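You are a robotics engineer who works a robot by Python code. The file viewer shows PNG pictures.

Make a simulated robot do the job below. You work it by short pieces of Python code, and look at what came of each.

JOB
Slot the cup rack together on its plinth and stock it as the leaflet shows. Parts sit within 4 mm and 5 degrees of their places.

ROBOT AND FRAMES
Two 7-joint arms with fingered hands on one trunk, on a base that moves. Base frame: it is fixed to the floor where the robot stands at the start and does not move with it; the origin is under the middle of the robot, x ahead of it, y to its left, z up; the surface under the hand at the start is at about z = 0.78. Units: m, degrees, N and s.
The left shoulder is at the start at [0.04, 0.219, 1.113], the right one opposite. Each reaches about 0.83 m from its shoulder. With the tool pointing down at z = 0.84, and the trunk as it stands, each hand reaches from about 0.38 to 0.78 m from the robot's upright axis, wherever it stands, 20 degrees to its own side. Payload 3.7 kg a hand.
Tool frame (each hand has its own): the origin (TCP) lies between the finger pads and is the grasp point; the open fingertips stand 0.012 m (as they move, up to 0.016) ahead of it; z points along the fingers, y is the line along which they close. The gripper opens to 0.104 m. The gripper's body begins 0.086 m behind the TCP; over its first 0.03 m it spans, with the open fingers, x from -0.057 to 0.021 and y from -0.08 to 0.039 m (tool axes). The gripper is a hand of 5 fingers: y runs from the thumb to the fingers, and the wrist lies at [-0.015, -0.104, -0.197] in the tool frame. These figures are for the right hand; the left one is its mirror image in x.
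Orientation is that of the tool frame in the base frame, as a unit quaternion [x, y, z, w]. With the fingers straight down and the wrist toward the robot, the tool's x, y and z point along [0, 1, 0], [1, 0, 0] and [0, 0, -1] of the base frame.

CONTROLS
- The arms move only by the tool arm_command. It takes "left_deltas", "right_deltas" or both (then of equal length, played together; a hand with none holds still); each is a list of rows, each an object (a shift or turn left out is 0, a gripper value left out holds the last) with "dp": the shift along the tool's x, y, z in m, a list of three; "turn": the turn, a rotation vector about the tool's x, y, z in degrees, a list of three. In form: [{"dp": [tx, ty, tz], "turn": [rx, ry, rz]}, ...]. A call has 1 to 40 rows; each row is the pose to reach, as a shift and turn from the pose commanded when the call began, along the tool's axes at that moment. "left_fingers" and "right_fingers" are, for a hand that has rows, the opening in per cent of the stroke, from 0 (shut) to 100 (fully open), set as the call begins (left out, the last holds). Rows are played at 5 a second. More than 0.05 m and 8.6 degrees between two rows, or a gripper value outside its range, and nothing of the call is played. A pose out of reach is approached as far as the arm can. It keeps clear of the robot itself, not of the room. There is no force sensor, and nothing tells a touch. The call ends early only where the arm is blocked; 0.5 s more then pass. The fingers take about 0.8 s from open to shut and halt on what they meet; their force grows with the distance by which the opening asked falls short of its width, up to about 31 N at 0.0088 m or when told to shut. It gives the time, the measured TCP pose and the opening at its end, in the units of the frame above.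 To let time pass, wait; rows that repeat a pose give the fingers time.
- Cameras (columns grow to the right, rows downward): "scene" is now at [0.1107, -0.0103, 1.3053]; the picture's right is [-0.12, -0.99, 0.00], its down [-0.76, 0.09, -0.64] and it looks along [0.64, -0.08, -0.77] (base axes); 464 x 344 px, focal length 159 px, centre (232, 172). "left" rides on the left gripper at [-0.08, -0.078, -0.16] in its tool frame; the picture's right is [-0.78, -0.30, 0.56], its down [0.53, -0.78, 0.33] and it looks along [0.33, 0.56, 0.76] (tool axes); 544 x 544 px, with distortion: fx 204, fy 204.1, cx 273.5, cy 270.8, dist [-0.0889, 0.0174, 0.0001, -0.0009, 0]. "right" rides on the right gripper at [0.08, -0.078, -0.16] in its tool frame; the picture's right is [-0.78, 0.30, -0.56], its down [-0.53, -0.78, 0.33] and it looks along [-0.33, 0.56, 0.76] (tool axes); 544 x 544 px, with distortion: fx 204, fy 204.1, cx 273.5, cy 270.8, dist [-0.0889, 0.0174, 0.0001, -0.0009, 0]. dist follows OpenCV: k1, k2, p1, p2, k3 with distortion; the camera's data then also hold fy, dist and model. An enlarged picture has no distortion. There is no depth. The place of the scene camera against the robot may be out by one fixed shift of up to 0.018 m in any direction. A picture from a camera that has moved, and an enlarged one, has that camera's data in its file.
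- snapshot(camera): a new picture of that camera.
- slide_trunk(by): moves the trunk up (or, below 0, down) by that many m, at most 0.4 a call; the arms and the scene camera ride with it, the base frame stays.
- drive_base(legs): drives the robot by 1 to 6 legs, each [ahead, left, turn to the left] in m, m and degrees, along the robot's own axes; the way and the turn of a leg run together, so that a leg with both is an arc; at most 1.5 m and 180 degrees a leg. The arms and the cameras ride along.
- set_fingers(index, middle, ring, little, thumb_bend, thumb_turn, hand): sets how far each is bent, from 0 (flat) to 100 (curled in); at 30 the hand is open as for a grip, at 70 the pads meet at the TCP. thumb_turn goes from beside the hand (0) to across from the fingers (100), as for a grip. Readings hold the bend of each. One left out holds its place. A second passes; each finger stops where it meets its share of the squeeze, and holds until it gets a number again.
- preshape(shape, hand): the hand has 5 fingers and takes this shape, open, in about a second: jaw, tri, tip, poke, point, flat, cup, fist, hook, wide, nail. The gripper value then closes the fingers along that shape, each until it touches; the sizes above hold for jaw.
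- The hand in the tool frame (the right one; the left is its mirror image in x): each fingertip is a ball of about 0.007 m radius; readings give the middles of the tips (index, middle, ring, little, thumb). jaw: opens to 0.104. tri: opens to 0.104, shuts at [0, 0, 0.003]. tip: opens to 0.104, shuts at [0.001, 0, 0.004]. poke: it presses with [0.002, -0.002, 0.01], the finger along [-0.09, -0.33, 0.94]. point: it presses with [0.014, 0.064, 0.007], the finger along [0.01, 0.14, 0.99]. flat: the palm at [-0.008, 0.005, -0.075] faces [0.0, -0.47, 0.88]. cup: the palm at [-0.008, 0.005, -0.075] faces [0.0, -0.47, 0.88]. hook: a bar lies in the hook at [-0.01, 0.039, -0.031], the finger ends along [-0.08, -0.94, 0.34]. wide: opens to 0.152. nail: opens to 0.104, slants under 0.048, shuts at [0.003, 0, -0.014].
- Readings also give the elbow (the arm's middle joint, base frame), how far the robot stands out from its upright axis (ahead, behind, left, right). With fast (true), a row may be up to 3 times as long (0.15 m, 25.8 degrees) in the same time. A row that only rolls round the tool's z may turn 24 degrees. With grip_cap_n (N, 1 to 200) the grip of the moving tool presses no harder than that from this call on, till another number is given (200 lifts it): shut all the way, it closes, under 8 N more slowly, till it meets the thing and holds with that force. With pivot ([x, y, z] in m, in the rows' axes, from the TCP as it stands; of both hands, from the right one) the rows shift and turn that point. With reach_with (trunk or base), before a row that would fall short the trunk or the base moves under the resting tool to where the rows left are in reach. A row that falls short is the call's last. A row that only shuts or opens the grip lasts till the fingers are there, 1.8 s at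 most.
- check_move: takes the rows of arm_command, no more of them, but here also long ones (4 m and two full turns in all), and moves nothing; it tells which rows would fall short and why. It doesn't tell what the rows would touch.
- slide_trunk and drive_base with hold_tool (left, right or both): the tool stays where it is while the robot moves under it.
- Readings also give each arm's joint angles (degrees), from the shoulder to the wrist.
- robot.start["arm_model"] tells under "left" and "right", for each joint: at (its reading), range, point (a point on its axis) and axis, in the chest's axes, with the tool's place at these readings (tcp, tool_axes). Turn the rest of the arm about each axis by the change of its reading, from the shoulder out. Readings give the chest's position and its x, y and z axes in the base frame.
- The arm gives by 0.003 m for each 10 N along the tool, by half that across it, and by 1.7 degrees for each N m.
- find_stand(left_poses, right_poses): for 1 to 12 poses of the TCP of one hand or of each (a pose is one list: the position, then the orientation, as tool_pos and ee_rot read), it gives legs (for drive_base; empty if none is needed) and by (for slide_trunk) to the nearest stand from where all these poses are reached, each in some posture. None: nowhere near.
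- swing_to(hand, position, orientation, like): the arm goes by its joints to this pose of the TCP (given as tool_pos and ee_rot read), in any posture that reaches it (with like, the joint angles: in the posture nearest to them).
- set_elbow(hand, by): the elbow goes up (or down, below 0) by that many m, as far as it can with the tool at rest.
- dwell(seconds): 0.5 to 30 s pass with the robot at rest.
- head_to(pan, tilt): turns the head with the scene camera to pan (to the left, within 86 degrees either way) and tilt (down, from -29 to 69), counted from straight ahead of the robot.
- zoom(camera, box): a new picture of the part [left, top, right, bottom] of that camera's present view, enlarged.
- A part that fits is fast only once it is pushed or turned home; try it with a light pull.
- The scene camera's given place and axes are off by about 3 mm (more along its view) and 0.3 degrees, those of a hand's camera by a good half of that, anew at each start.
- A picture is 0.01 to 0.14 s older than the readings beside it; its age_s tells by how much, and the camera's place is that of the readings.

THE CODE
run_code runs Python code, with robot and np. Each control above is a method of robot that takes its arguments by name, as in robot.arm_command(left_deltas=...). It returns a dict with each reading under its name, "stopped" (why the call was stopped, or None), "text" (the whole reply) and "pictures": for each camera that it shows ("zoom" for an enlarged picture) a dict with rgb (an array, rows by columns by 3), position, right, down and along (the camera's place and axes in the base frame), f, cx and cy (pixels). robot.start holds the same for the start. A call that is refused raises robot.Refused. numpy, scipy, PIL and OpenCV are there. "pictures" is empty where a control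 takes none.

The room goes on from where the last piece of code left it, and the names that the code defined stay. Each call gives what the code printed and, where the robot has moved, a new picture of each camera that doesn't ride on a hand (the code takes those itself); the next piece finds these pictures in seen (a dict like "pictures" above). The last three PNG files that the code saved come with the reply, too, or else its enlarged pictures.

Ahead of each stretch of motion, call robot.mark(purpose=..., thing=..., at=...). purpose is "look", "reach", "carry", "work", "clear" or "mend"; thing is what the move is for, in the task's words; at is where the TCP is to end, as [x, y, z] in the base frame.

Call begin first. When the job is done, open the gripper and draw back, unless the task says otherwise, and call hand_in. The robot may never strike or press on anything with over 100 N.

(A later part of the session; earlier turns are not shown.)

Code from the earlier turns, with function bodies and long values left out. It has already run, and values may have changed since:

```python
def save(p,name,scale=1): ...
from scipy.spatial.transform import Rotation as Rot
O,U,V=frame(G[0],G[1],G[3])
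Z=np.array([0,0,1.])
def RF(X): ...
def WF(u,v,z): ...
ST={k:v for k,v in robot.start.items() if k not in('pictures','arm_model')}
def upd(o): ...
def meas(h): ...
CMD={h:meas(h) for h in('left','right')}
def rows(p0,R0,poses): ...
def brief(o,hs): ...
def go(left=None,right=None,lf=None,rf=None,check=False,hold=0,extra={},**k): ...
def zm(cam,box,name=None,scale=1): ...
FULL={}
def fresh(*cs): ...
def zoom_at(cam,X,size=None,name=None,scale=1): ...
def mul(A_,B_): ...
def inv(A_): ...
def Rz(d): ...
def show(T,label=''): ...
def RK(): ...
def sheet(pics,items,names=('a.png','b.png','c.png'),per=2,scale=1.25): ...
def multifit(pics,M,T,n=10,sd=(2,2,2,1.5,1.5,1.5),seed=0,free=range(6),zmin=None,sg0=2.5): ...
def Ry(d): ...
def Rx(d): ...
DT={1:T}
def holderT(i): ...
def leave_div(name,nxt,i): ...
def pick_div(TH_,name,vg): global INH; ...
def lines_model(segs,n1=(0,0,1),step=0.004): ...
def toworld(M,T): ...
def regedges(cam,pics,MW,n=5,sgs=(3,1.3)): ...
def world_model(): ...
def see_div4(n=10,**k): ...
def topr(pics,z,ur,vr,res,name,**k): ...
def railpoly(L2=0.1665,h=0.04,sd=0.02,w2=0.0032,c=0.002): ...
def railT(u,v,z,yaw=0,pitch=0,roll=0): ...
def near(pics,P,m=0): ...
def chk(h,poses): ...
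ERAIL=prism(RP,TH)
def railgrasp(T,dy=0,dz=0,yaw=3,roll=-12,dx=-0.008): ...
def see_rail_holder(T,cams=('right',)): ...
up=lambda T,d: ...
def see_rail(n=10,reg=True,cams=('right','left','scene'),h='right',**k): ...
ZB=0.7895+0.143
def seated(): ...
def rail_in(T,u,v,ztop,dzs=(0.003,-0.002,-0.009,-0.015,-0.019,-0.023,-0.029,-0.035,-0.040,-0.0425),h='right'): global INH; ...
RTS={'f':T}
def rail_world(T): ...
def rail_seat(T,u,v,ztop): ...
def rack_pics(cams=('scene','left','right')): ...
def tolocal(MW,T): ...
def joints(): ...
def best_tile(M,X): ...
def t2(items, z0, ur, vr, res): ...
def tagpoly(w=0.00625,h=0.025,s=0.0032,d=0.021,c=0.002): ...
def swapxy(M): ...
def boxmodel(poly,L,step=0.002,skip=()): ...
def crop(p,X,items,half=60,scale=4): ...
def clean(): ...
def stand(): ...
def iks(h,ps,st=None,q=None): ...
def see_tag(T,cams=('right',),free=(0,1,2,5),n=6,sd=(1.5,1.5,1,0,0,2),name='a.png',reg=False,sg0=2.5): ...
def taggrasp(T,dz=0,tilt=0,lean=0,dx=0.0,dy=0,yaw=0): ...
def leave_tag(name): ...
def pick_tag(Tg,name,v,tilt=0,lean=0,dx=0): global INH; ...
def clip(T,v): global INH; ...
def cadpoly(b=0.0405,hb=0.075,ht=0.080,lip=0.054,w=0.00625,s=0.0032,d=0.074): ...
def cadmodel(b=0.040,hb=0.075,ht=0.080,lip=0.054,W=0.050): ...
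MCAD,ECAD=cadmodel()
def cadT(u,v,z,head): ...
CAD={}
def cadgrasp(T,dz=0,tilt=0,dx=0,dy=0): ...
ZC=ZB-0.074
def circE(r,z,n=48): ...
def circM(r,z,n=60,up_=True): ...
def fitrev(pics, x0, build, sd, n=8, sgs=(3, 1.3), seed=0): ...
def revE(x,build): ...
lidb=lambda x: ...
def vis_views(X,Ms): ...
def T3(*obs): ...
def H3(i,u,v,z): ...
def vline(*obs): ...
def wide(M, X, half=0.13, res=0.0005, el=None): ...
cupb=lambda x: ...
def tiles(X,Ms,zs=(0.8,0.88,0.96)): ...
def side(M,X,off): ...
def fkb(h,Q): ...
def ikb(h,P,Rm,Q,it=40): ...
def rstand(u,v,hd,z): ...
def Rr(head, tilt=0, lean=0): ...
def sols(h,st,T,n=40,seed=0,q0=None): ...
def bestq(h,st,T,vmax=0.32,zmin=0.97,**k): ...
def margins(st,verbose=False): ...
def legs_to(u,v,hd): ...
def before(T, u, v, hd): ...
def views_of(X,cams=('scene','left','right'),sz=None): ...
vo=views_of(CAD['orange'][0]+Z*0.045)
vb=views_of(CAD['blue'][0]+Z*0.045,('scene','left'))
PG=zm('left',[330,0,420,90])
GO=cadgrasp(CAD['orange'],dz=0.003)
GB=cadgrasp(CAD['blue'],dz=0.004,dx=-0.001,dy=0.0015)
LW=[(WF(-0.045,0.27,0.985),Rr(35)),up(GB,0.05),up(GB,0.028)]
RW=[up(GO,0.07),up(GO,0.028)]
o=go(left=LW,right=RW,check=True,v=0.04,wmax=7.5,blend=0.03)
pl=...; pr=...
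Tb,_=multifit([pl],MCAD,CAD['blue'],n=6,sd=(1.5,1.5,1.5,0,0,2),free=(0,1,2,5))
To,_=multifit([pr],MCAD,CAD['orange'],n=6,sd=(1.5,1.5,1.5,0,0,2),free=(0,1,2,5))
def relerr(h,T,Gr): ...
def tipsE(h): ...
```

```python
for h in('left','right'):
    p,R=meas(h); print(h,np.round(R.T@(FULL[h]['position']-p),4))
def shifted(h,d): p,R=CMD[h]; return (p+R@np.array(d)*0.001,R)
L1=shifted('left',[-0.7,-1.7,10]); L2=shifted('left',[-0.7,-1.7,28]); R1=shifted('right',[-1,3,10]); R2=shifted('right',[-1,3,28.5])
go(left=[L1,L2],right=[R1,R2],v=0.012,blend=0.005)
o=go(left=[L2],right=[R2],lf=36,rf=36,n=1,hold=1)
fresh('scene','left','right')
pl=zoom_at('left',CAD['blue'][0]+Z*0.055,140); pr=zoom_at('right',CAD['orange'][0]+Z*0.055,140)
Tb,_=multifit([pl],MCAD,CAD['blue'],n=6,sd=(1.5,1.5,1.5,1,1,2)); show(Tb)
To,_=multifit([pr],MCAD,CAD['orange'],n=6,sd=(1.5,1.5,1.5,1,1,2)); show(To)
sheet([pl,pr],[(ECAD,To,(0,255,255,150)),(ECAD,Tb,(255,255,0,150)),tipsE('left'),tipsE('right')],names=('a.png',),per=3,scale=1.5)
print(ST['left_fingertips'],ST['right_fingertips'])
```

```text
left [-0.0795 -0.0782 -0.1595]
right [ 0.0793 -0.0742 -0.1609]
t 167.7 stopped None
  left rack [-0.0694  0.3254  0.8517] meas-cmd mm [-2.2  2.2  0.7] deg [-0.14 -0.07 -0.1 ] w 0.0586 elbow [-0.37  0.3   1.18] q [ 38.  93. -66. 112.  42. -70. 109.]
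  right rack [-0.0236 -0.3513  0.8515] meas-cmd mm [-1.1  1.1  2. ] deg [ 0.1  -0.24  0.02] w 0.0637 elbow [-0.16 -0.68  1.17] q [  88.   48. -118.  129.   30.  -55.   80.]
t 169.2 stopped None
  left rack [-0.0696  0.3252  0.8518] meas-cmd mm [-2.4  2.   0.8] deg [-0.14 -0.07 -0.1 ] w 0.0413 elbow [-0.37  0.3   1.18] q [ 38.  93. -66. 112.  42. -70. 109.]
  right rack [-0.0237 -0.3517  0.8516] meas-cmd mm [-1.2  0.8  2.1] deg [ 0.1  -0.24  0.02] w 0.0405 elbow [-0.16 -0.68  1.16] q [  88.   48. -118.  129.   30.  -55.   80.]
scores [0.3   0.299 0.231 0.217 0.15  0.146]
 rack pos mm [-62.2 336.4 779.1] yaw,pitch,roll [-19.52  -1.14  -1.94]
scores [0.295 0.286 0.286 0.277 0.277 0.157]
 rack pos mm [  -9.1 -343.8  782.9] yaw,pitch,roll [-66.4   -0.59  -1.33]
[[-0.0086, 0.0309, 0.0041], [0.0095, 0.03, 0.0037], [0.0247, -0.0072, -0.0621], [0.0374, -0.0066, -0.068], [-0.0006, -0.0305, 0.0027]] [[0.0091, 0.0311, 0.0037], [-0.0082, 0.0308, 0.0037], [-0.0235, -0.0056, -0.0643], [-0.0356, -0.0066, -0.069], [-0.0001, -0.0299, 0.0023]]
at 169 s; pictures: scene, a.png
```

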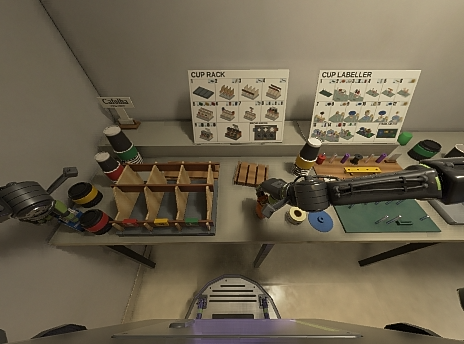

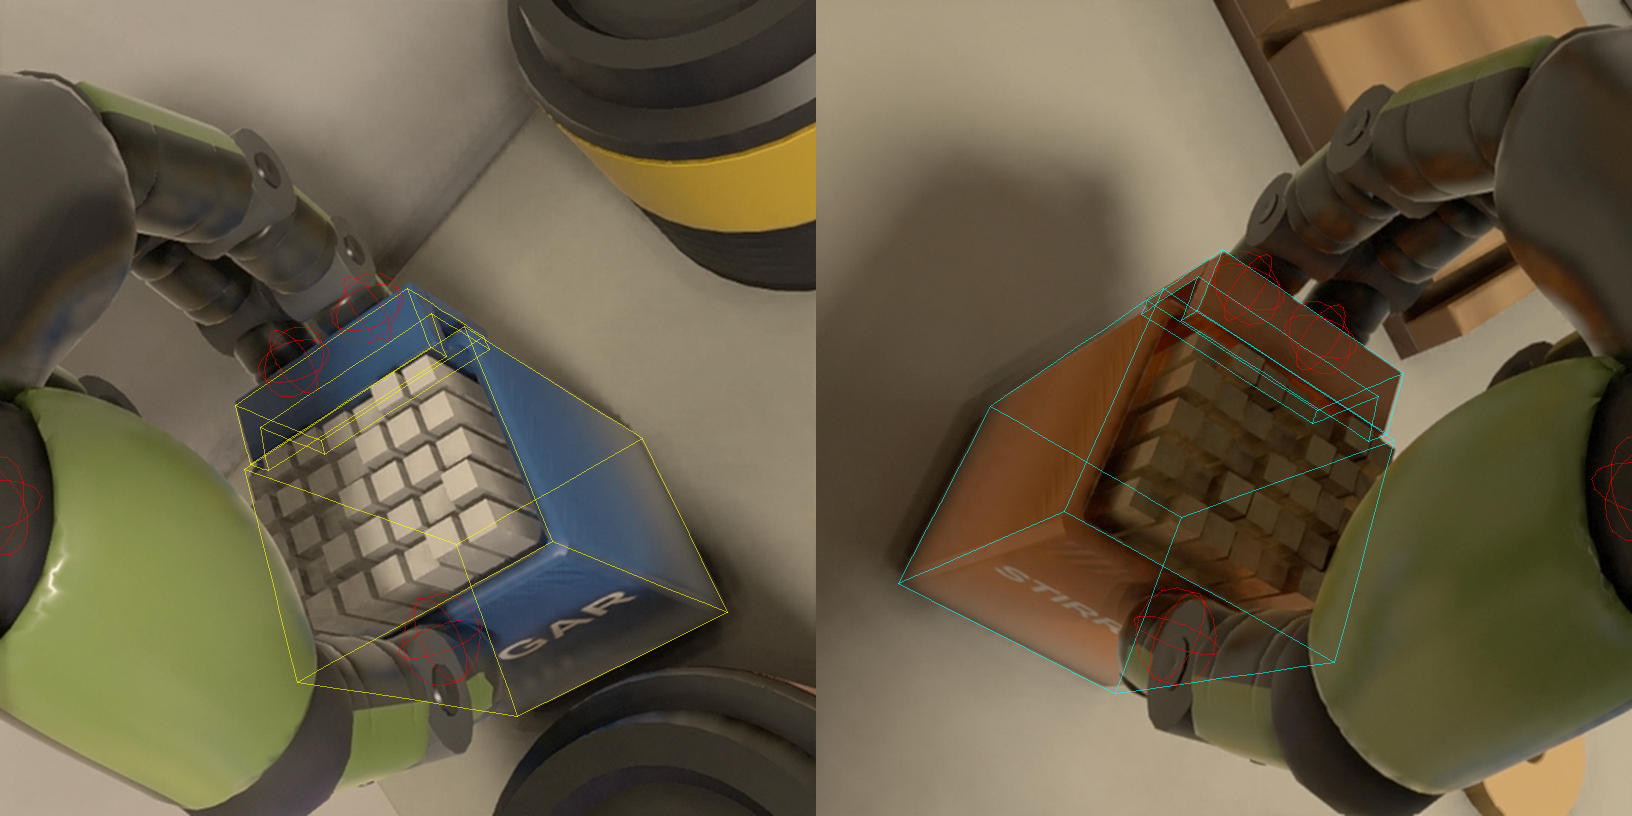

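```python
IH={}
IH['left']=mul(inv(CMD['left']),CAD['blue']); IH['right']=mul(inv(CMD['right']),CAD['orange'])
def tc(h,T): return mul(T,inv(IH[h]))
for h in IH: print(h,np.round(IH[h][0]*1000,1))
ZH=ZB+0.008-0.054
pL,RL=CMD['left']; pR,RR=CMD['right']
LW=[(pL+Z*0.045,RL),(pL+Z*0.108,Rr(45)),(WF(-0.02,0.275,0.965),Rr(-25)),tc('left',cadT(0.043,0.195,ZH+0.003,-84)),tc('left',cadT(0.047,0.155,ZH,-90))]
RW=[(pR+Z*0.03,RR),(WF(0.02,-0.29,0.945),Rr(60)),tc('right',cadT(0.047,-0.195,ZH+0.002,88)),tc('right',cadT(0.047,-0.155,ZH,90))]
o=go(left=LW,right=RW,check=True,v=0.03,wmax=7.5,blend=0.02)
if 'every row is in reach' in o['text']:
    robot.mark(purpose='carry',thing='blue caddy (sugar) and orange caddy (stirrers)',at=tc('left',cadT(0.047,0.15,ZC,-90))[0].tolist())
    go(left=LW,right=RW,v=0.03,wmax=7.5,blend=0.02)
    fresh('scene','left','right'); save(FULL['left'],'l.png',1.5); save(FULL['right'],'r.png',1.5)
```

```text
left [-0.3 18.7 71. ]
right [ 1.  15.5 69.5]
26 rows; every row is in reach
left fingertips at the last pose, as now bent (base frame): [[0.627, 0.201, 0.954], [0.645, 0.196, 0.954], [0.671, 0.228, 1.02], [0.682, 0.224, 1.026], [0.654, 0.257, 0.955]]
right fingertips at the last pose, as now bent (base frame): [[0.547, -0.07, 0.954], [0.564, -0.075, 0.954], [0.568, -0.115, 1.022], [0.579, -0.119, 1.027], [0.538, -0.131, 0.955]]
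t 175.0 stopped None
  left rack [0.0441 0.1742 0.9595] meas-cmd mm [-3.2  0.5  2. ] deg [0.   0.   0.37] w 0.0431 elbow [-0.24  0.27  1.13] q [ 65.  65. -56.  71. 114. -94. -84.]
  right rack [ 0.0458 -0.1682  0.9573] meas-cmd mm [-2.2  2.3  1.3] deg [ 0.08 -0.24 -0.32] w 0.0425 elbow [-0.07 -0.53  1.22] q [  97.   18. -105.   87.  117.  -44.  -33.]
at 175 s; pictures: scene, l.png, r.png
```

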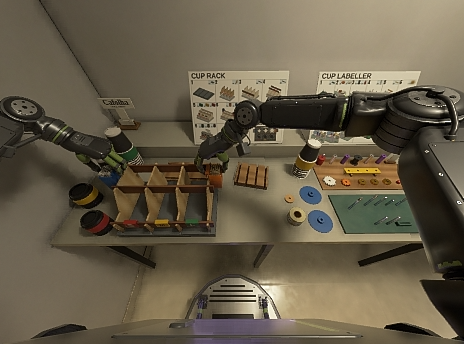

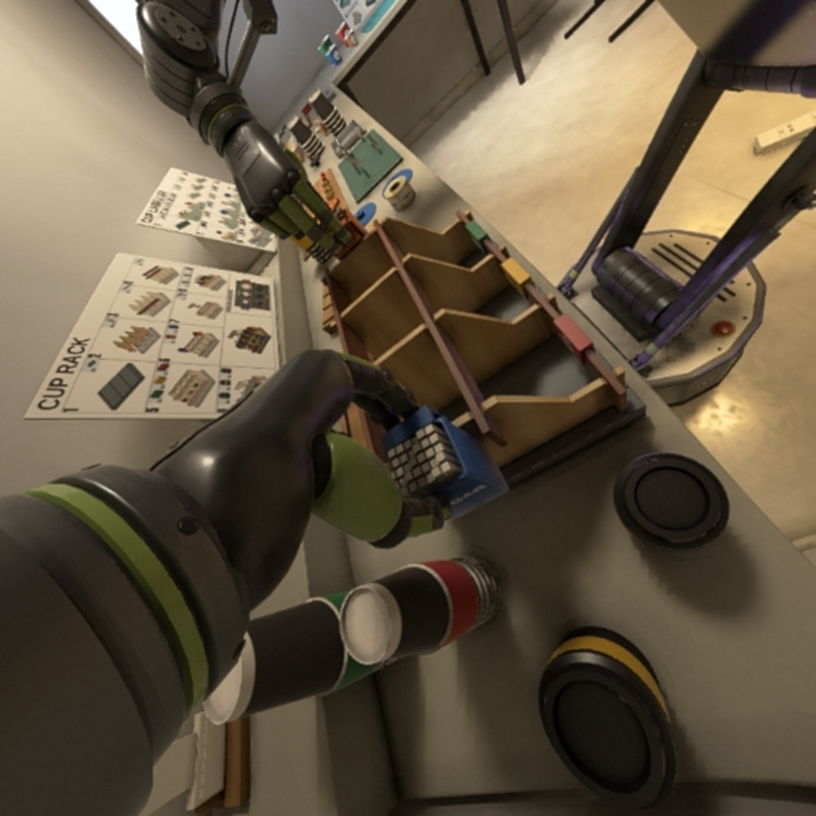

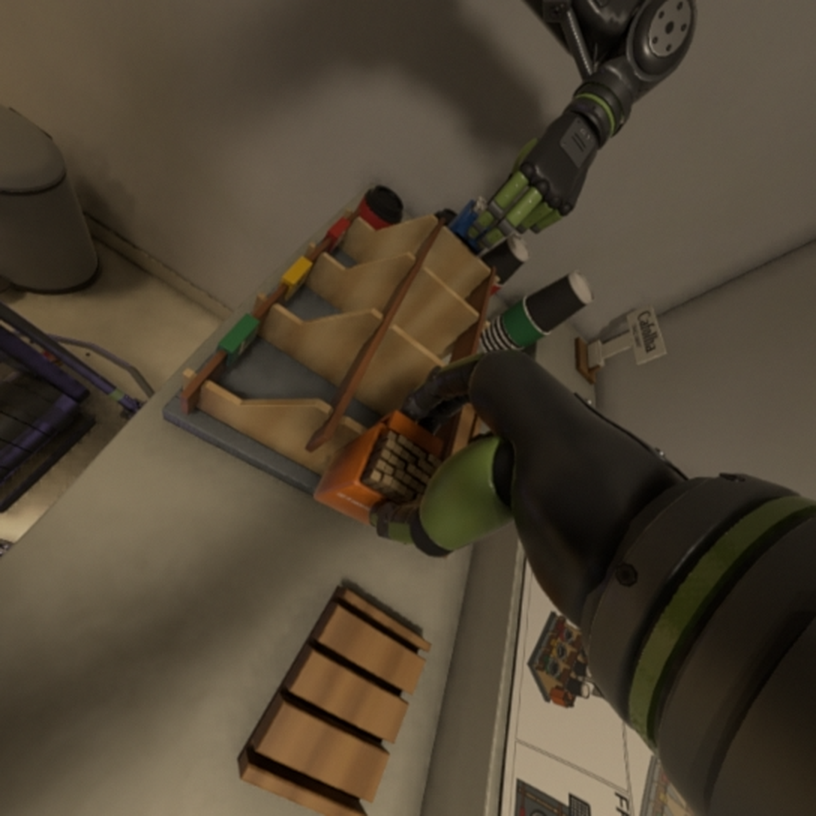

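```python
def regall(cams=('scene','left','right'),n=5):
    PP=rack_pics(cams)
    for cam in PP:
        if PP[cam]: regedges(cam,PP[cam],world_model(),n=n)
    return PP
PP=regall()
RACKE=seated()+[(ERAIL,RTS[k],(0,255,255,100)) for k in RTS]
Eb=mul(CMD['left'],IH['left']); Eo=mul(CMD['right'],IH['right'])
vb=views_of(Eb[0]+Z*0.05,sz={'left':140,'right':60,'scene':45}); vo=views_of(Eo[0]+Z*0.05,sz={'left':60,'right':140,'scene':45})
Tb,_=multifit(vb,MCAD,Eb,n=8,sd=(1.5,1.5,1.5,1.5,1,2)); show(Eb,'blue exp'); show(Tb,'blue fit')
To,_=multifit(vo,MCAD,Eo,n=8,sd=(1.5,1.5,1.5,1.5,1,2)); show(Eo,'orange exp'); show(To,'orange fit')
sheet(vb,RACKE+[(ECAD,Tb,(255,255,0,170))],names=('a.png',),per=3,scale=1.1); sheet(vo,RACKE+[(ECAD,To,(255,0,255,170))],names=('b.png',),per=3,scale=1.1)
for i in DT: show(DT[i],str(i))
```

```text
scene registered [-0.   0.2  0.3  0.3  0.6  0.6] score 0.42
left registered [-3.  -0.4 -0.6  0.6  0.2  0.6] score 0.34
right registered [-2.   2.1  1.1 -0.5  0.6 -0.1] score 0.28
scores [0.174 0.174 0.172 0.172 0.169 0.167 0.163 0.144]
blue exp rack pos mm [ 47.  155.  886.5] yaw,pitch,roll [180.   0.   0.]
blue fit rack pos mm [ 45.8 153.7 887.8] yaw,pitch,roll [-177.41    0.25    0.45]
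scores [0.257 0.239 0.206 0.204 0.193 0.187 0.183 0.17 ]
orange exp rack pos mm [  47.  -155.   886.5] yaw,pitch,roll [0. 0. 0.]
orange fit rack pos mm [  44.1 -152.1  886. ] yaw,pitch,roll [ 0.59  0.1  -2.15]
1 rack pos mm [  0.9 150.1 789.6] yaw,pitch,roll [ 0.04 -0.05 -0.06]
2 rack pos mm [  0.4  50.5 789.4] yaw,pitch,roll [-0.07  0.04 -0.26]
3 rack pos mm [ -0.1 -50.2 789.5] yaw,pitch,roll [-0.28 -0.13 -0.22]
4 rack pos mm [   0.9 -150.5  789.1] yaw,pitch,roll [-0.2   0.01 -0.48]
at 175 s; pictures: a.png, b.png
```

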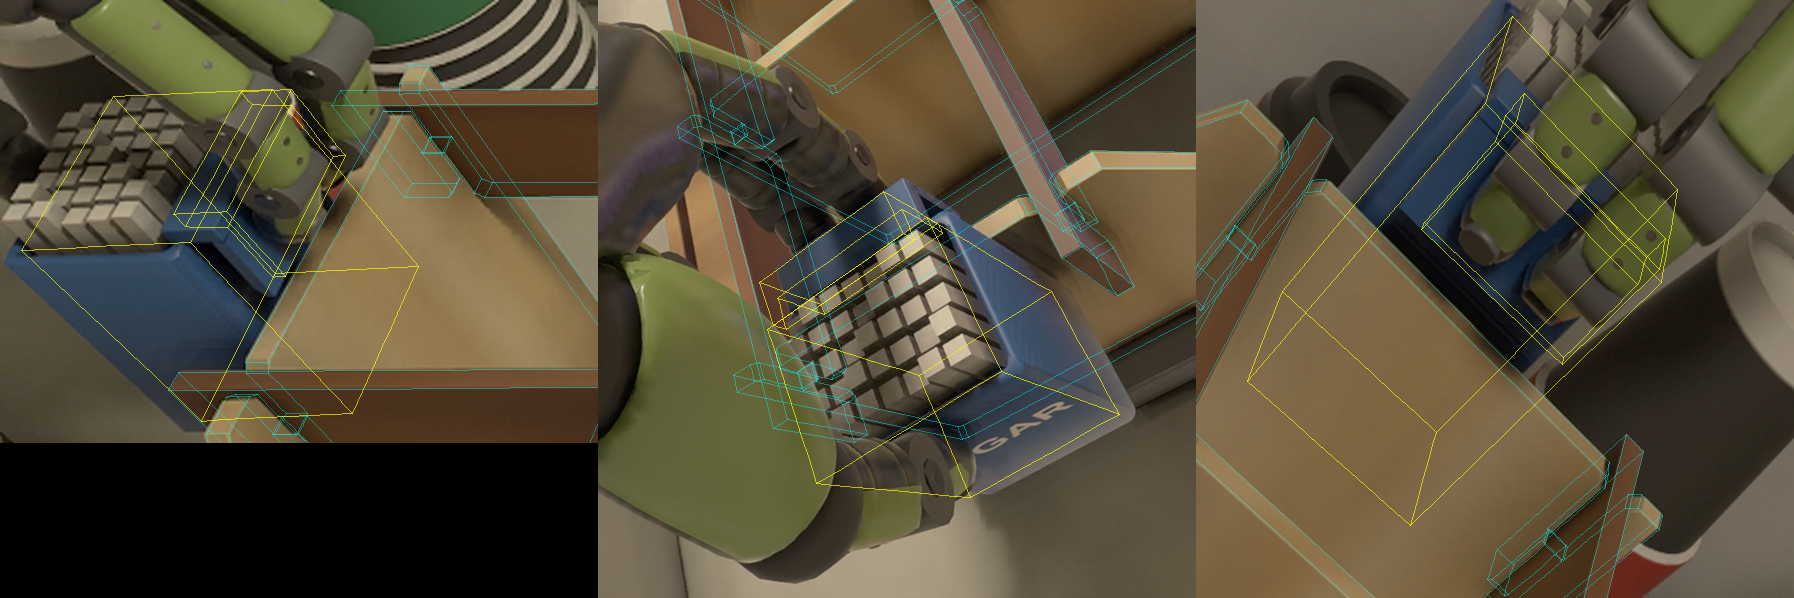

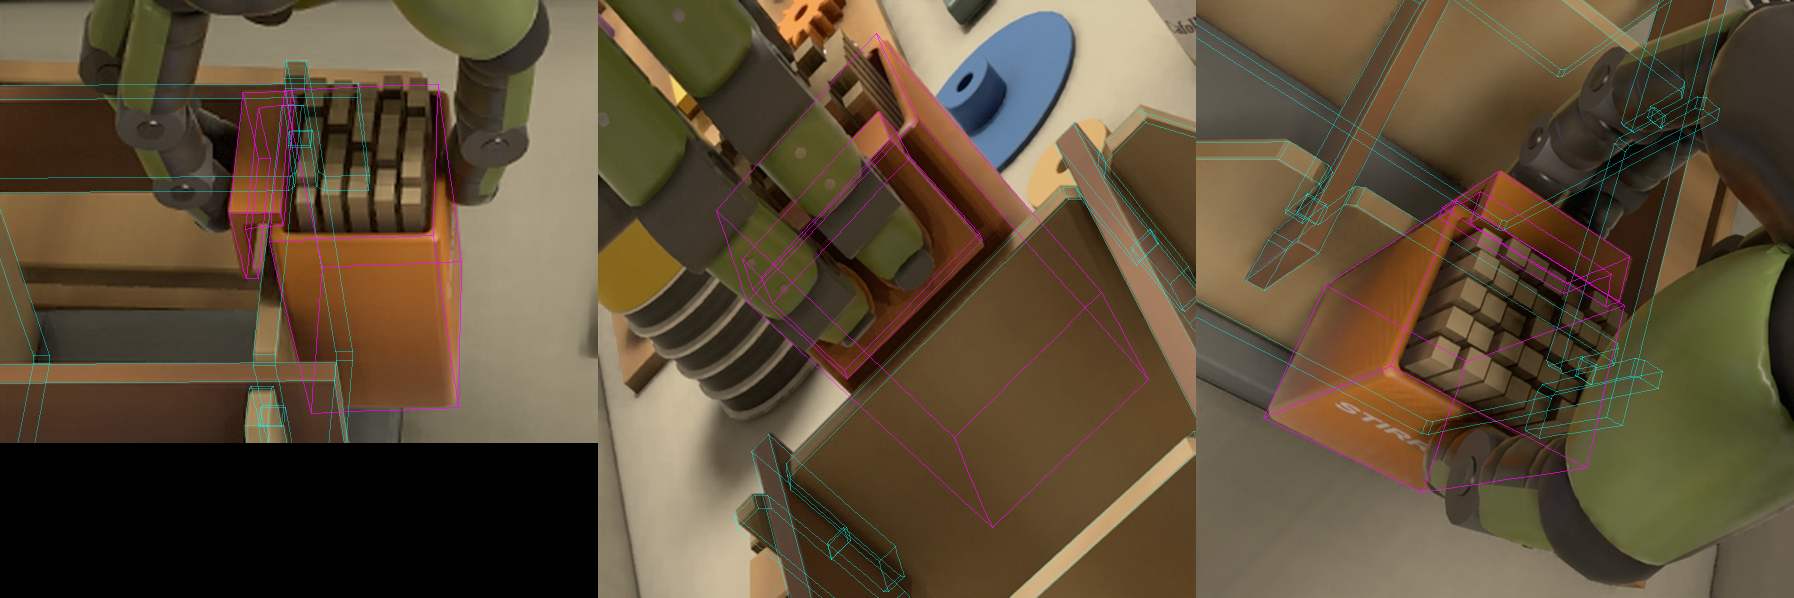

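```python
Tb,_=multifit(vb,MCAD,(Eb[0]-U*0.005+V*0.001-Z*0.001,Eb[1]),n=12,sd=(2,2,1.5,1.5,1,2),sg0=3); show(Tb,'blue fit')
To,_=multifit(vo,MCAD,To,n=8,sd=(1,1,1,1,1,1)); show(To,'orange fit')
def at(T,p): return np.round(RF(T[0]+T[1]@np.array(p))*1000,1)
print('slot at lip',at(Tb,[0,0,0.054]),at(To,[0,0,0.054]),'divider tops',at(DT[1],[0.047,0,0.143]),at(DT[4],[0.047,0,0.143]))
sheet(vb,[(ECAD,Tb,(255,255,0,170))],names=('a.png',),per=3,scale=1.1); sheet(vo,[(ECAD,To,(255,0,255,120))],names=('b.png',),per=3,scale=1.1)
```

```text
scores [0.231 0.231 0.231 0.229 0.227 0.211 0.202 0.192 0.175 0.173 0.159 0.152]
blue fit rack pos mm [ 38.2 156.4 887.8] yaw,pitch,roll [-179.14   -1.08   -1.8 ]
scores [0.258 0.257 0.257 0.257 0.257 0.257 0.257 0.257]
orange fit rack pos mm [  44.1 -152.1  886. ] yaw,pitch,roll [ 0.63  0.11 -2.15]
slot at lip [ 39.2 154.7 941.8] [  44.1 -150.1  939.9] divider tops [ 47.8 150.3 932.7] [  48.  -149.4  932.1]
at 175 s; pictures: a.png, b.png
```

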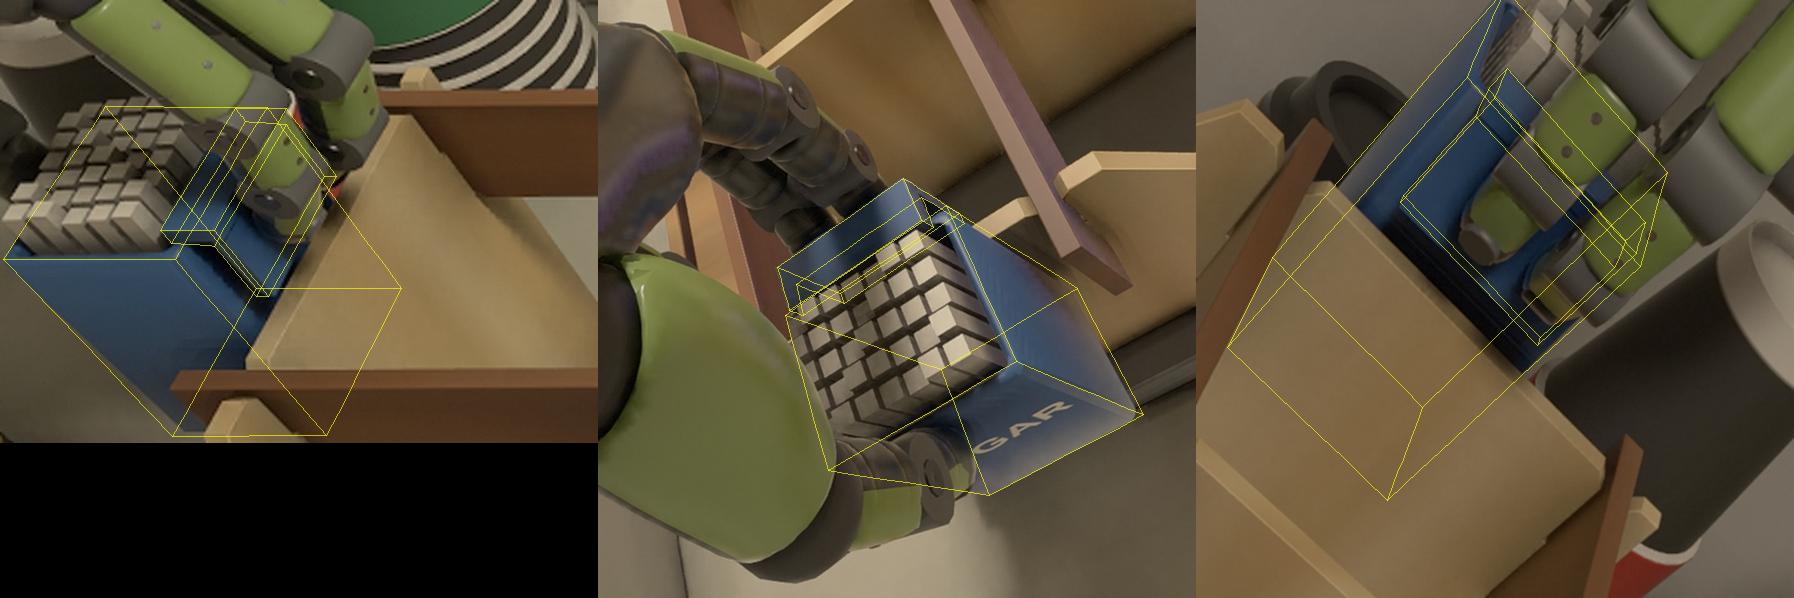

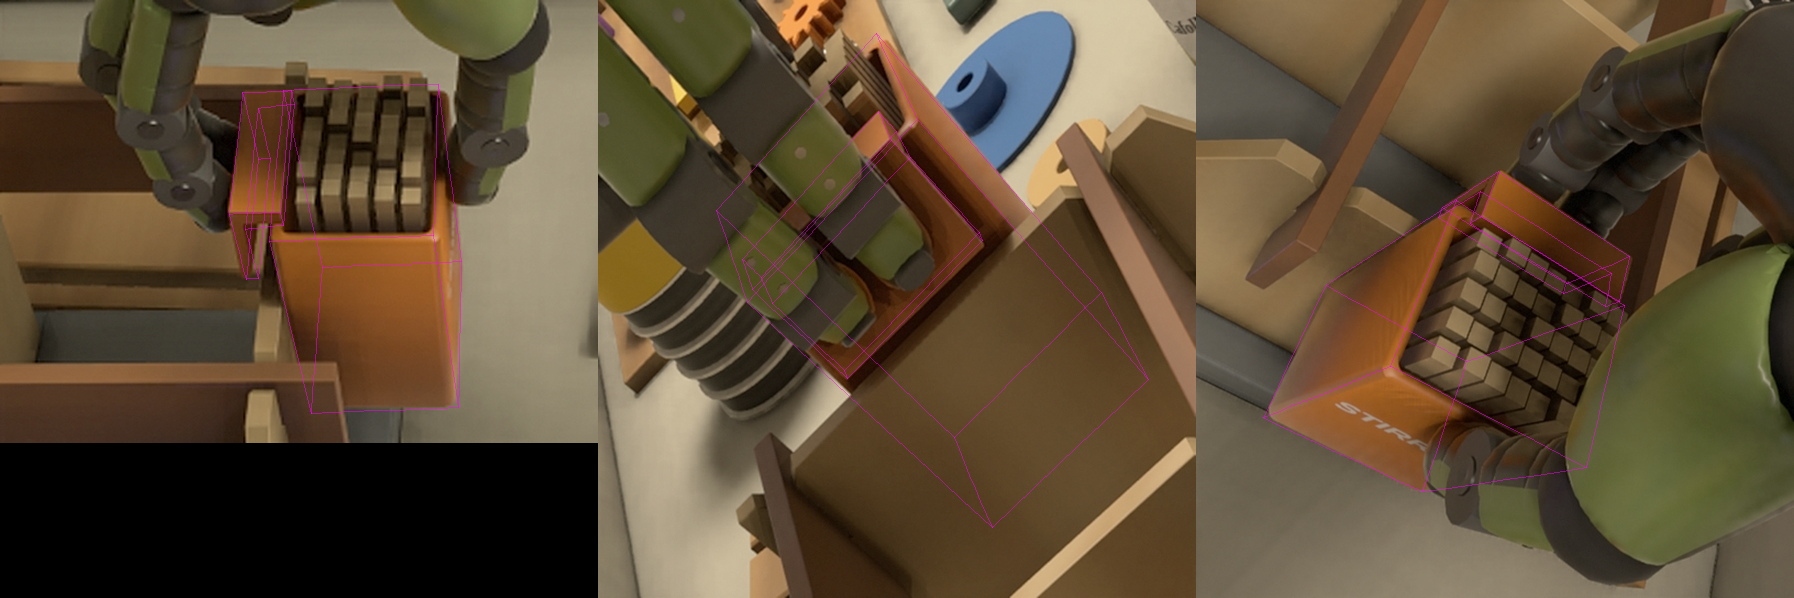

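```python
Tb=(Tb[0]-V*0.0005-Z*0.001,Tb[1])
IH['left']=mul(inv(CMD['left']),Tb); IH['right']=mul(inv(CMD['right']),To)
def cadL(u,vtop,zlip,head,roll):
    # caddy pose from the place of the slot's mouth
    R=RK()@Rz(head-90)@Rx(roll); return (WF(u,vtop,zlip)-R@np.array([0,0,0.054]),R)
seq=[(0.006,-1.0),(0.004,-1.0),(0.001,-0.8),(-0.003,-0.6),(-0.009,-0.3)]
Ls=[tc('left',cadL(0.044,0.1525,ZB+0.007,-90,-1.2))]+[tc('left',cadL(0.0475,0.1503-0.0008,ZB+dz,-90,r)) for dz,r in seq]
Rs=[tc('right',cadL(0.046,-0.150,ZB+0.007,90,-1.5))]+[tc('right',cadL(0.0475,-0.1494+0.0006,ZB+dz,90,r)) for dz,r in seq]
def both(Ls,Rs,lf=None,rf=None,hold=0,**extra):
    Ls=list(Ls)+[Ls[-1]]*hold; Rs=list(Rs)+[Rs[-1]]*hold
    a=dict(left_deltas=rows(*CMD['left'],Ls),right_deltas=rows(*CMD['right'],Rs))
    if lf is not None: a['left_fingers']=lf
    if rf is not None: a['right_fingers']=rf
    o=upd(robot.arm_command(**a,**extra)); CMD['left']=Ls[-1]; CMD['right']=Rs[-1]; brief(o,['left','right'])
    if o.get('stopped'): print(o['text'][:500])
    return o
both(Ls,Rs)
def see_cads(n=6,held=True):
    global Tb,To,vb,vo
    fresh('scene','left','right'); regall(n=4)
    Eb=mul(CMD['left'],IH['left']) if held else Tb; Eo=mul(CMD['right'],IH['right']) if held else To
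    vb=views_of(Eb[0]+Z*0.05,sz={'left':140,'right':60,'scene':45}); vo=views_of(Eo[0]+Z*0.05,sz={'left':60,'right':140,'scene':45})
    Tb,_=multifit(vb,MCAD,Eb,n=n,sd=(1.5,1.5,2,1.5,1,1.5)); show(Eb,'blue exp'); show(Tb,'blue fit')
    To,_=multifit(vo,MCAD,Eo,n=n,sd=(1.5,1.5,2,1.5,1,1.5)); show(Eo,'orange exp'); show(To,'orange fit')
    print('slot at lip',at(Tb,[0,0,0.054]),at(To,[0,0,0.054]))
    sheet(vb,[(ECAD,Tb,(255,255,0,130))],names=('a.png',),per=3,scale=1.1); sheet(vo,[(ECAD,To,(255,0,255,120))],names=('b.png',),per=3,scale=1.1)
see_cads()
```

```text
t 176.7 stopped None
  left rack [0.0534 0.1704 0.9401] meas-cmd mm [-2.2  1.1  0.3] deg [ 0.29  0.13 -0.06] w 0.043 elbow [-0.23  0.26  1.12] q [ 63.  63. -56.  68. 114. -92. -88.]
  right rack [ 0.0504 -0.1701  0.941 ] meas-cmd mm [-0.7 -0.3  2.1] deg [-0.32  0.07  0.07] w 0.0424 elbow [-0.07 -0.54  1.2 ] q [  94.   18. -105.   86.  117.  -43.  -35.]
scene registered [-0.6  0.6 -0.1  1.1  0.4  0.1] score 0.42
left registered [-3.3  0.7 -1.7  1.2  0.2  0.3] score 0.34
right registered [-1.6 -0.7  2.4 -0.9  1.   0.1] score 0.27
scores [0.218 0.218 0.218 0.196 0.182 0.162]
blue exp rack pos mm [ 47.5 149.8 869.5] yaw,pitch,roll [180.    0.   -0.3]
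blue fit rack pos mm [ 48.3 151.9 869.7] yaw,pitch,roll [179.5    0.45  -0.96]
scores [0.245 0.242 0.238 0.238 0.234 0.234]
orange exp rack pos mm [  47.5 -149.1  869.5] yaw,pitch,roll [ 0.   0.  -0.3]
orange fit rack pos mm [  48.3 -151.5  870.4] yaw,pitch,roll [-0.31 -0.07 -0.58]
slot at lip [ 47.8 151.  923.7] [  48.3 -150.9  924.4]
at 177 s; pictures: scene, a.png, b.png
```

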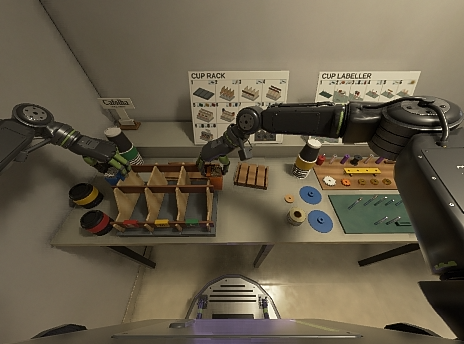

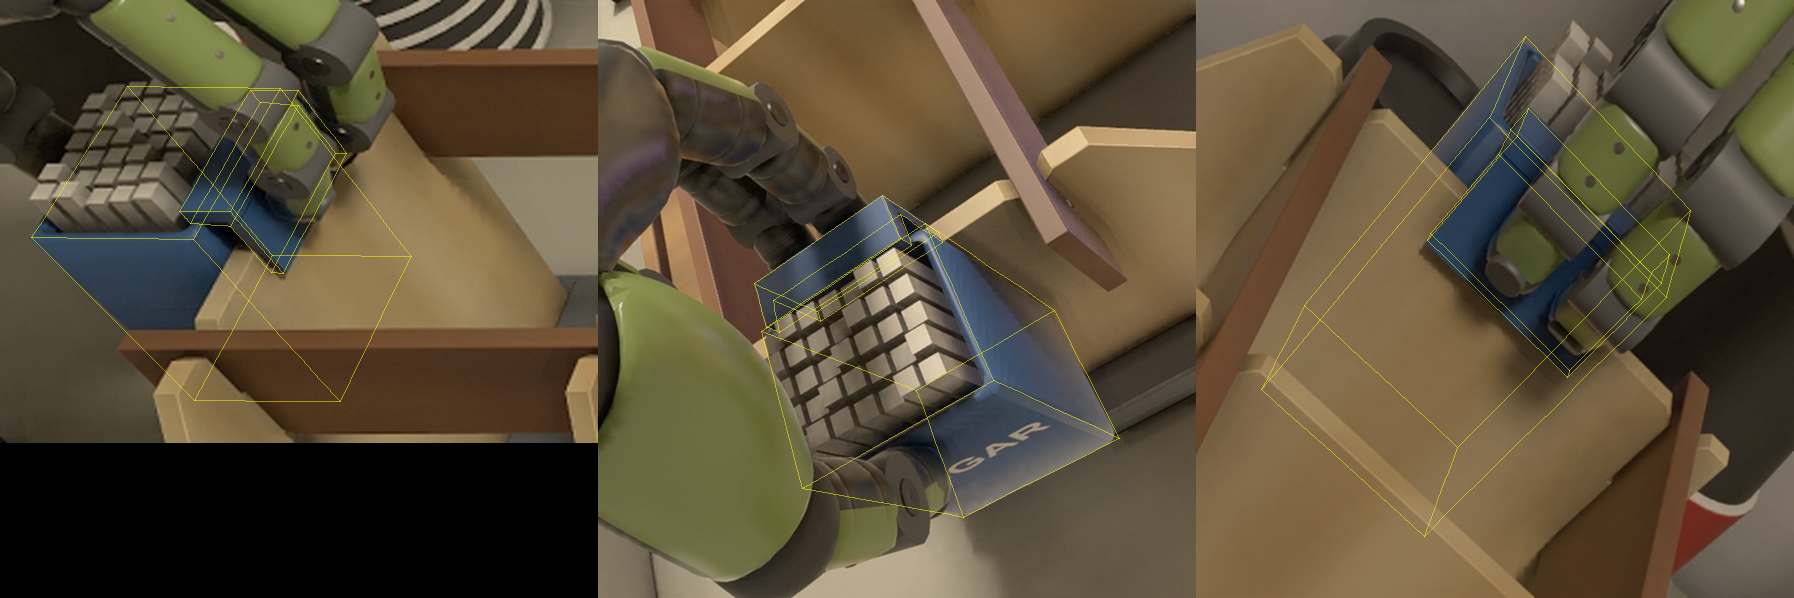

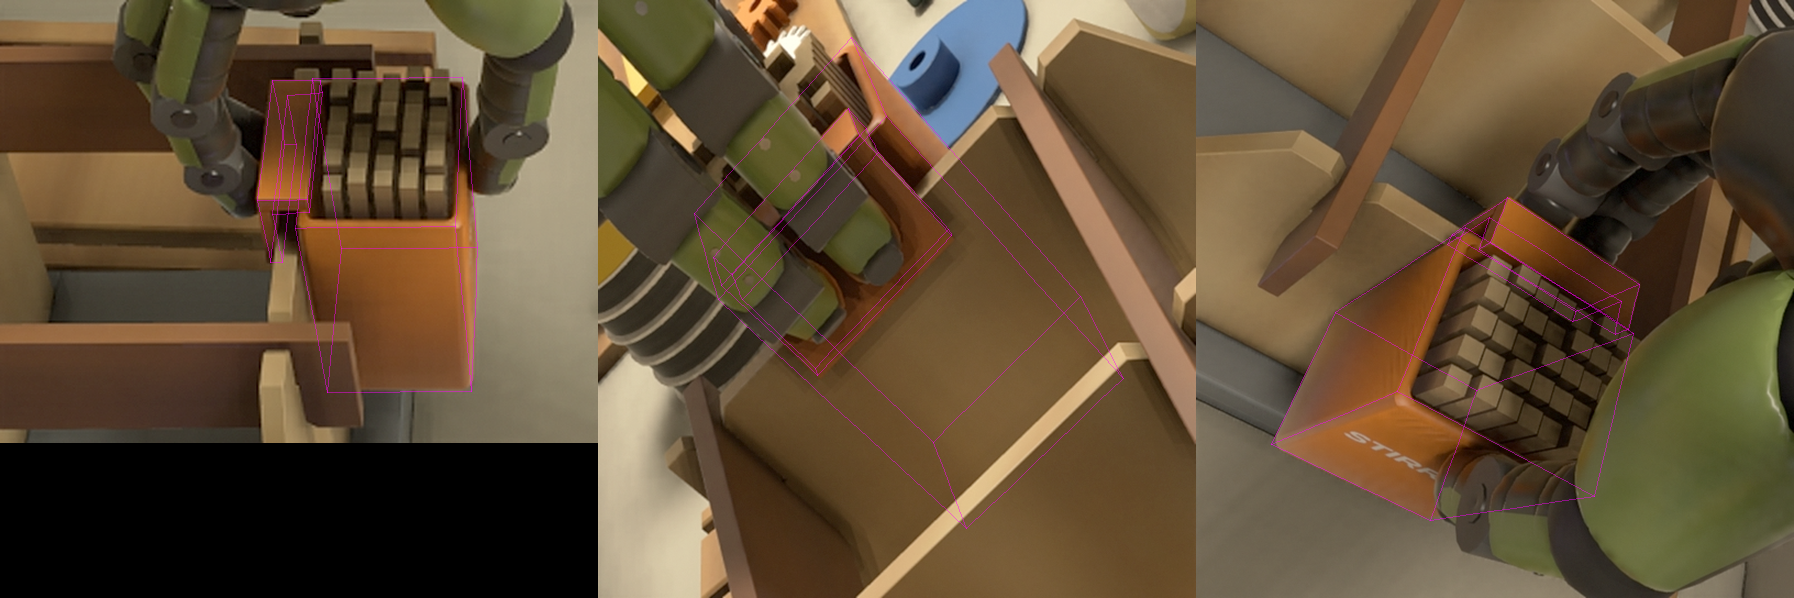

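```python
robot.mark(purpose='work',thing='blue caddy (sugar) and orange caddy (stirrers)',at=(CMD['left'][0]-Z*0.014).tolist())
pL,RL=CMD['left']; pR,RR=CMD['right']
ds=(0.004,0.009,0.0125,0.014)
both([(pL-Z*d+V*0.0006-U*0.0005,RL) for d in ds],[(pR-Z*(d*1.04)-V*0.0008-U*0.0008,RR) for d in ds])
see_cads()
```

```text
t 177.7 stopped None
  left rack [0.0525 0.1703 0.9269] meas-cmd mm [-2.5  0.4  1.1] deg [0.15 0.04 0.05] w 0.043 elbow [-0.23  0.26  1.12] q [ 61.  63. -56.  67. 113. -91. -89.]
  right rack [ 0.0492 -0.1699  0.9271] meas-cmd mm [-1.1  0.7  2.7] deg [-0.22 -0.06  0.07] w 0.0425 elbow [-0.07 -0.54  1.19] q [  93.   18. -105.   86.  116.  -42.  -35.]
scene registered [ 0.8  0.7 -0.2  0.5  0.1 -0.2] score 0.41
left registered [-2.1  1.8 -0.7 -0.  -1.2  0.1] score 0.32
right registered [-1.9  0.8  1.8 -0.8  1.2  0.2] score 0.26
scores [0.217 0.208 0.196 0.196 0.185 0.184]
blue exp rack pos mm [ 47.  150.4 855.5] yaw,pitch,roll [180.    0.   -0.3]
blue fit rack pos mm [ 47.5 151.4 856.6] yaw,pitch,roll [179.6   -0.25  -0.23]
scores [0.244 0.242 0.242 0.242 0.242 0.242]
orange exp rack pos mm [  46.7 -149.9  854.9] yaw,pitch,roll [ 0.   0.  -0.3]
orange fit rack pos mm [  47.1 -150.1  857.5] yaw,pitch,roll [-0.23 -0.11  0.32]
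slot at lip [ 47.8 151.2 910.6] [  46.9 -150.4  911.5]
at 178 s; pictures: scene, a.png, b.png
```

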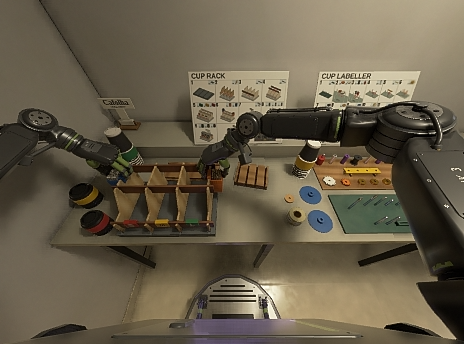

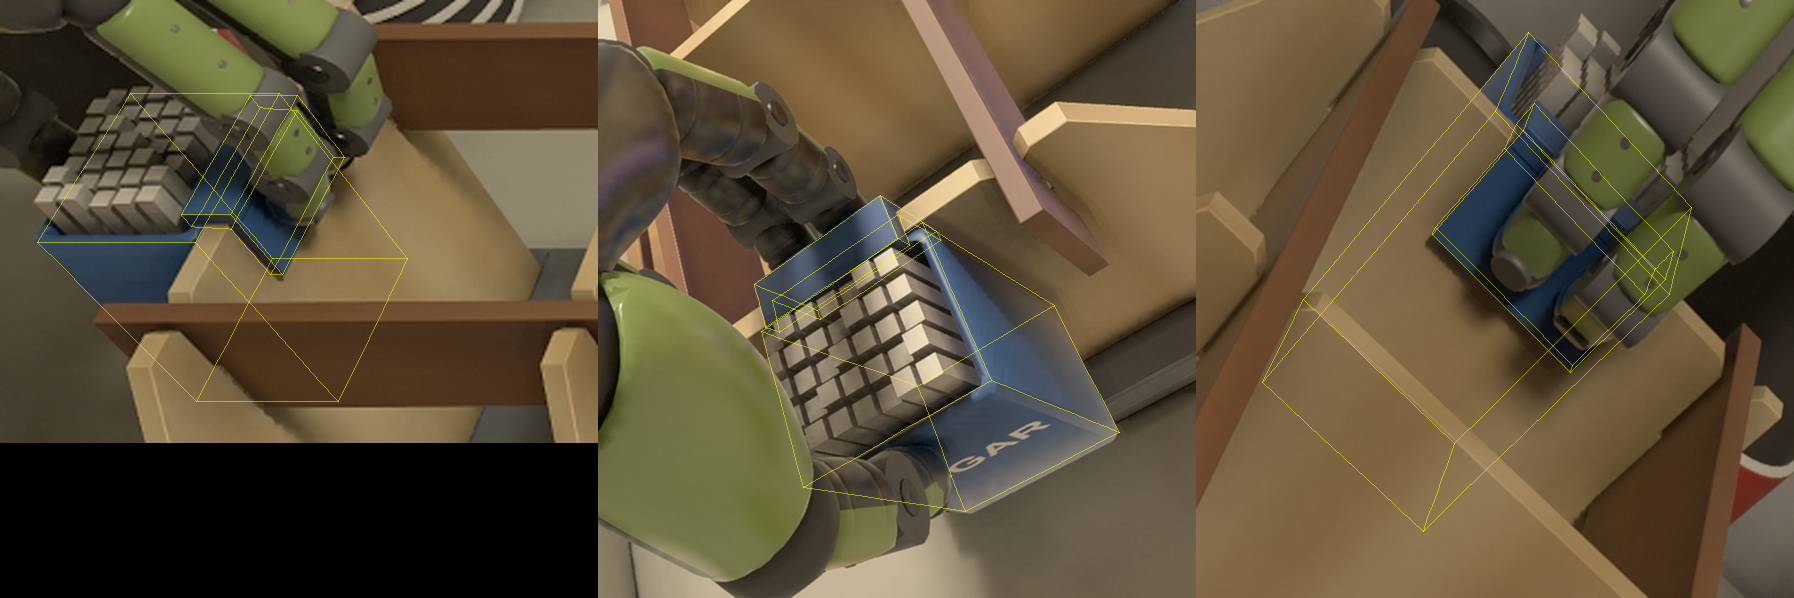

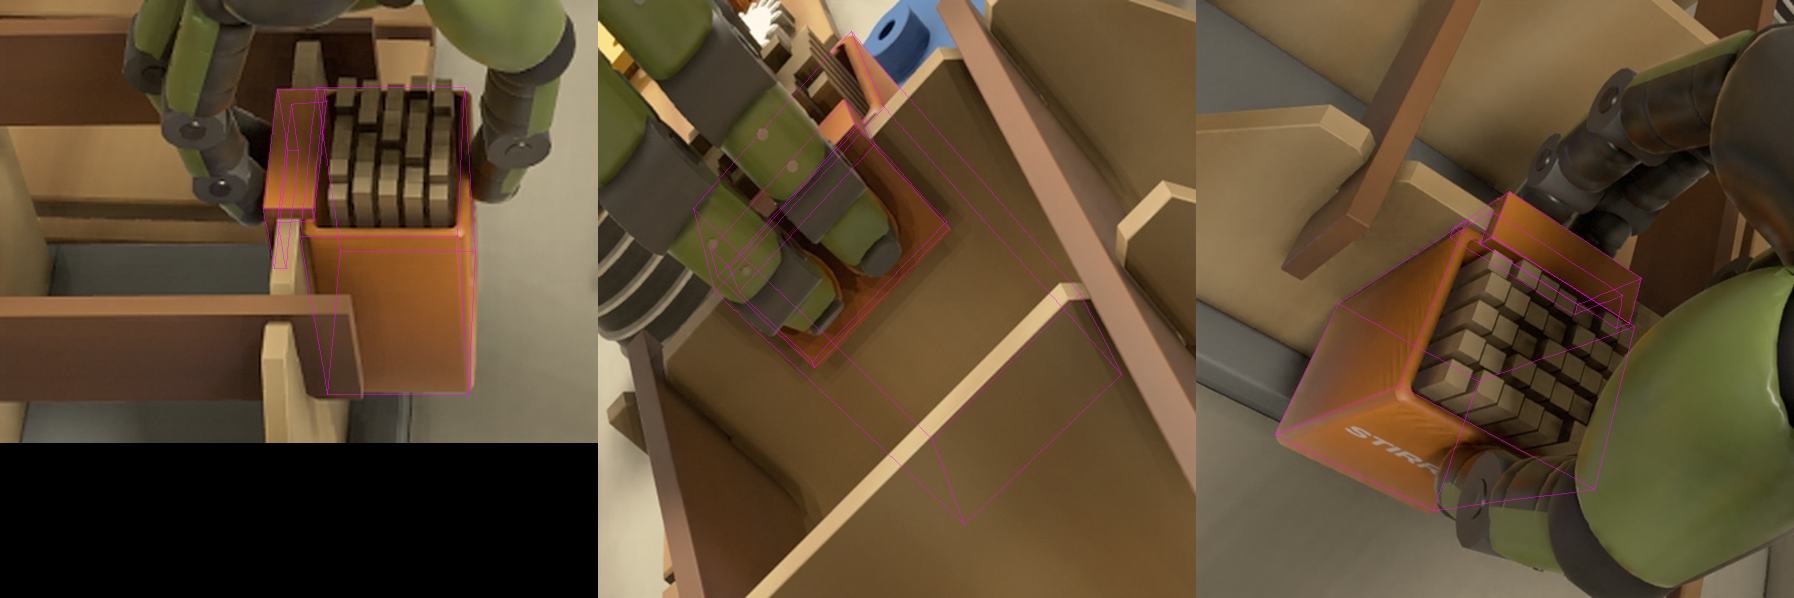

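```python
pL,RL=CMD['left']; pR,RR=CMD['right']
robot.mark(purpose='clear',thing='blue caddy (sugar) and orange caddy (stirrers)',at=(pL+Z*0.045).tolist())
ds=(0.002,0.003,0.016,0.042)
both([(pL+Z*d,RL) for d in ds],[(pR+Z*d,RR) for d in ds],lf=62,rf=62)
see_cads(held=False)
for s_ in [(-0.30,-0.14,0,1.18),(-0.30,-0.13,0,1.18),(-0.29,-0.14,0,1.18),(-0.31,-0.13,-4,1.18)]:
    st=rstand(*s_); print(s_,[ '%.0f/%.0f'%tuple(bestq('left',st,(WF(0.4395,0.315,z),Rr(0,4,ln)),n=20)[2] for z in(0.998,1.05)) for ln in (10,20,30,40)])
```

```text
t 179.1 stopped None
  left rack [0.0523 0.1713 0.9684] meas-cmd mm [-2.8  1.4  0.6] deg [0.08 0.28 0.16] w 0.0649 elbow [-0.23  0.26  1.13] q [ 65.  63. -54.  68. 114. -96. -86.]
  right rack [ 0.0491 -0.1682  0.9691] meas-cmd mm [-1.2  2.3  2.7] deg [ 0.02  0.02 -0.04] w 0.0673 elbow [-0.08 -0.54  1.21] q [  96.   19. -102.   87.  117.  -45.  -33.]
scene registered [ 0.2  0.6 -0.6  0.6  0.3  0.6] score 0.43
left registered [-3.7  0.8 -1.2  0.2  0.3  1.1] score 0.35
right registered [-2.5  1.   0.5 -0.6  0.9  0.2] score 0.28
scores [0.247 0.246 0.246 0.24  0.233 0.216]
blue exp rack pos mm [ 47.5 151.4 856.6] yaw,pitch,roll [179.6   -0.25  -0.23]
blue fit rack pos mm [ 47.4 152.3 856.7] yaw,pitch,roll [179.93  -0.17  -1.02]
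scores [0.28  0.28  0.279 0.278 0.278 0.221]
orange exp rack pos mm [  47.1 -150.1  857.5] yaw,pitch,roll [-0.23 -0.11  0.32]
orange fit rack pos mm [  47.8 -149.8  857.8] yaw,pitch,roll [-0.54 -0.5   0.6 ]
slot at lip [ 47.5 151.3 910.7] [  47.3 -150.4  911.8]
(-0.3, -0.14, 0, 1.18) ['-9/-11', '-1/-3', '23/21', '28/28']
(-0.3, -0.13, 0, 1.18) ['-6/-9', '15/6', '26/24', '30/30']
(-0.29, -0.14, 0, 1.18) ['-2/-4', '25/22', '32/31', '36/36']
(-0.31, -0.13, -4, 1.18) ['-4/-6', '22/18', '30/29', '34/34']
at 179 s; pictures: scene, a.png, b.png
```

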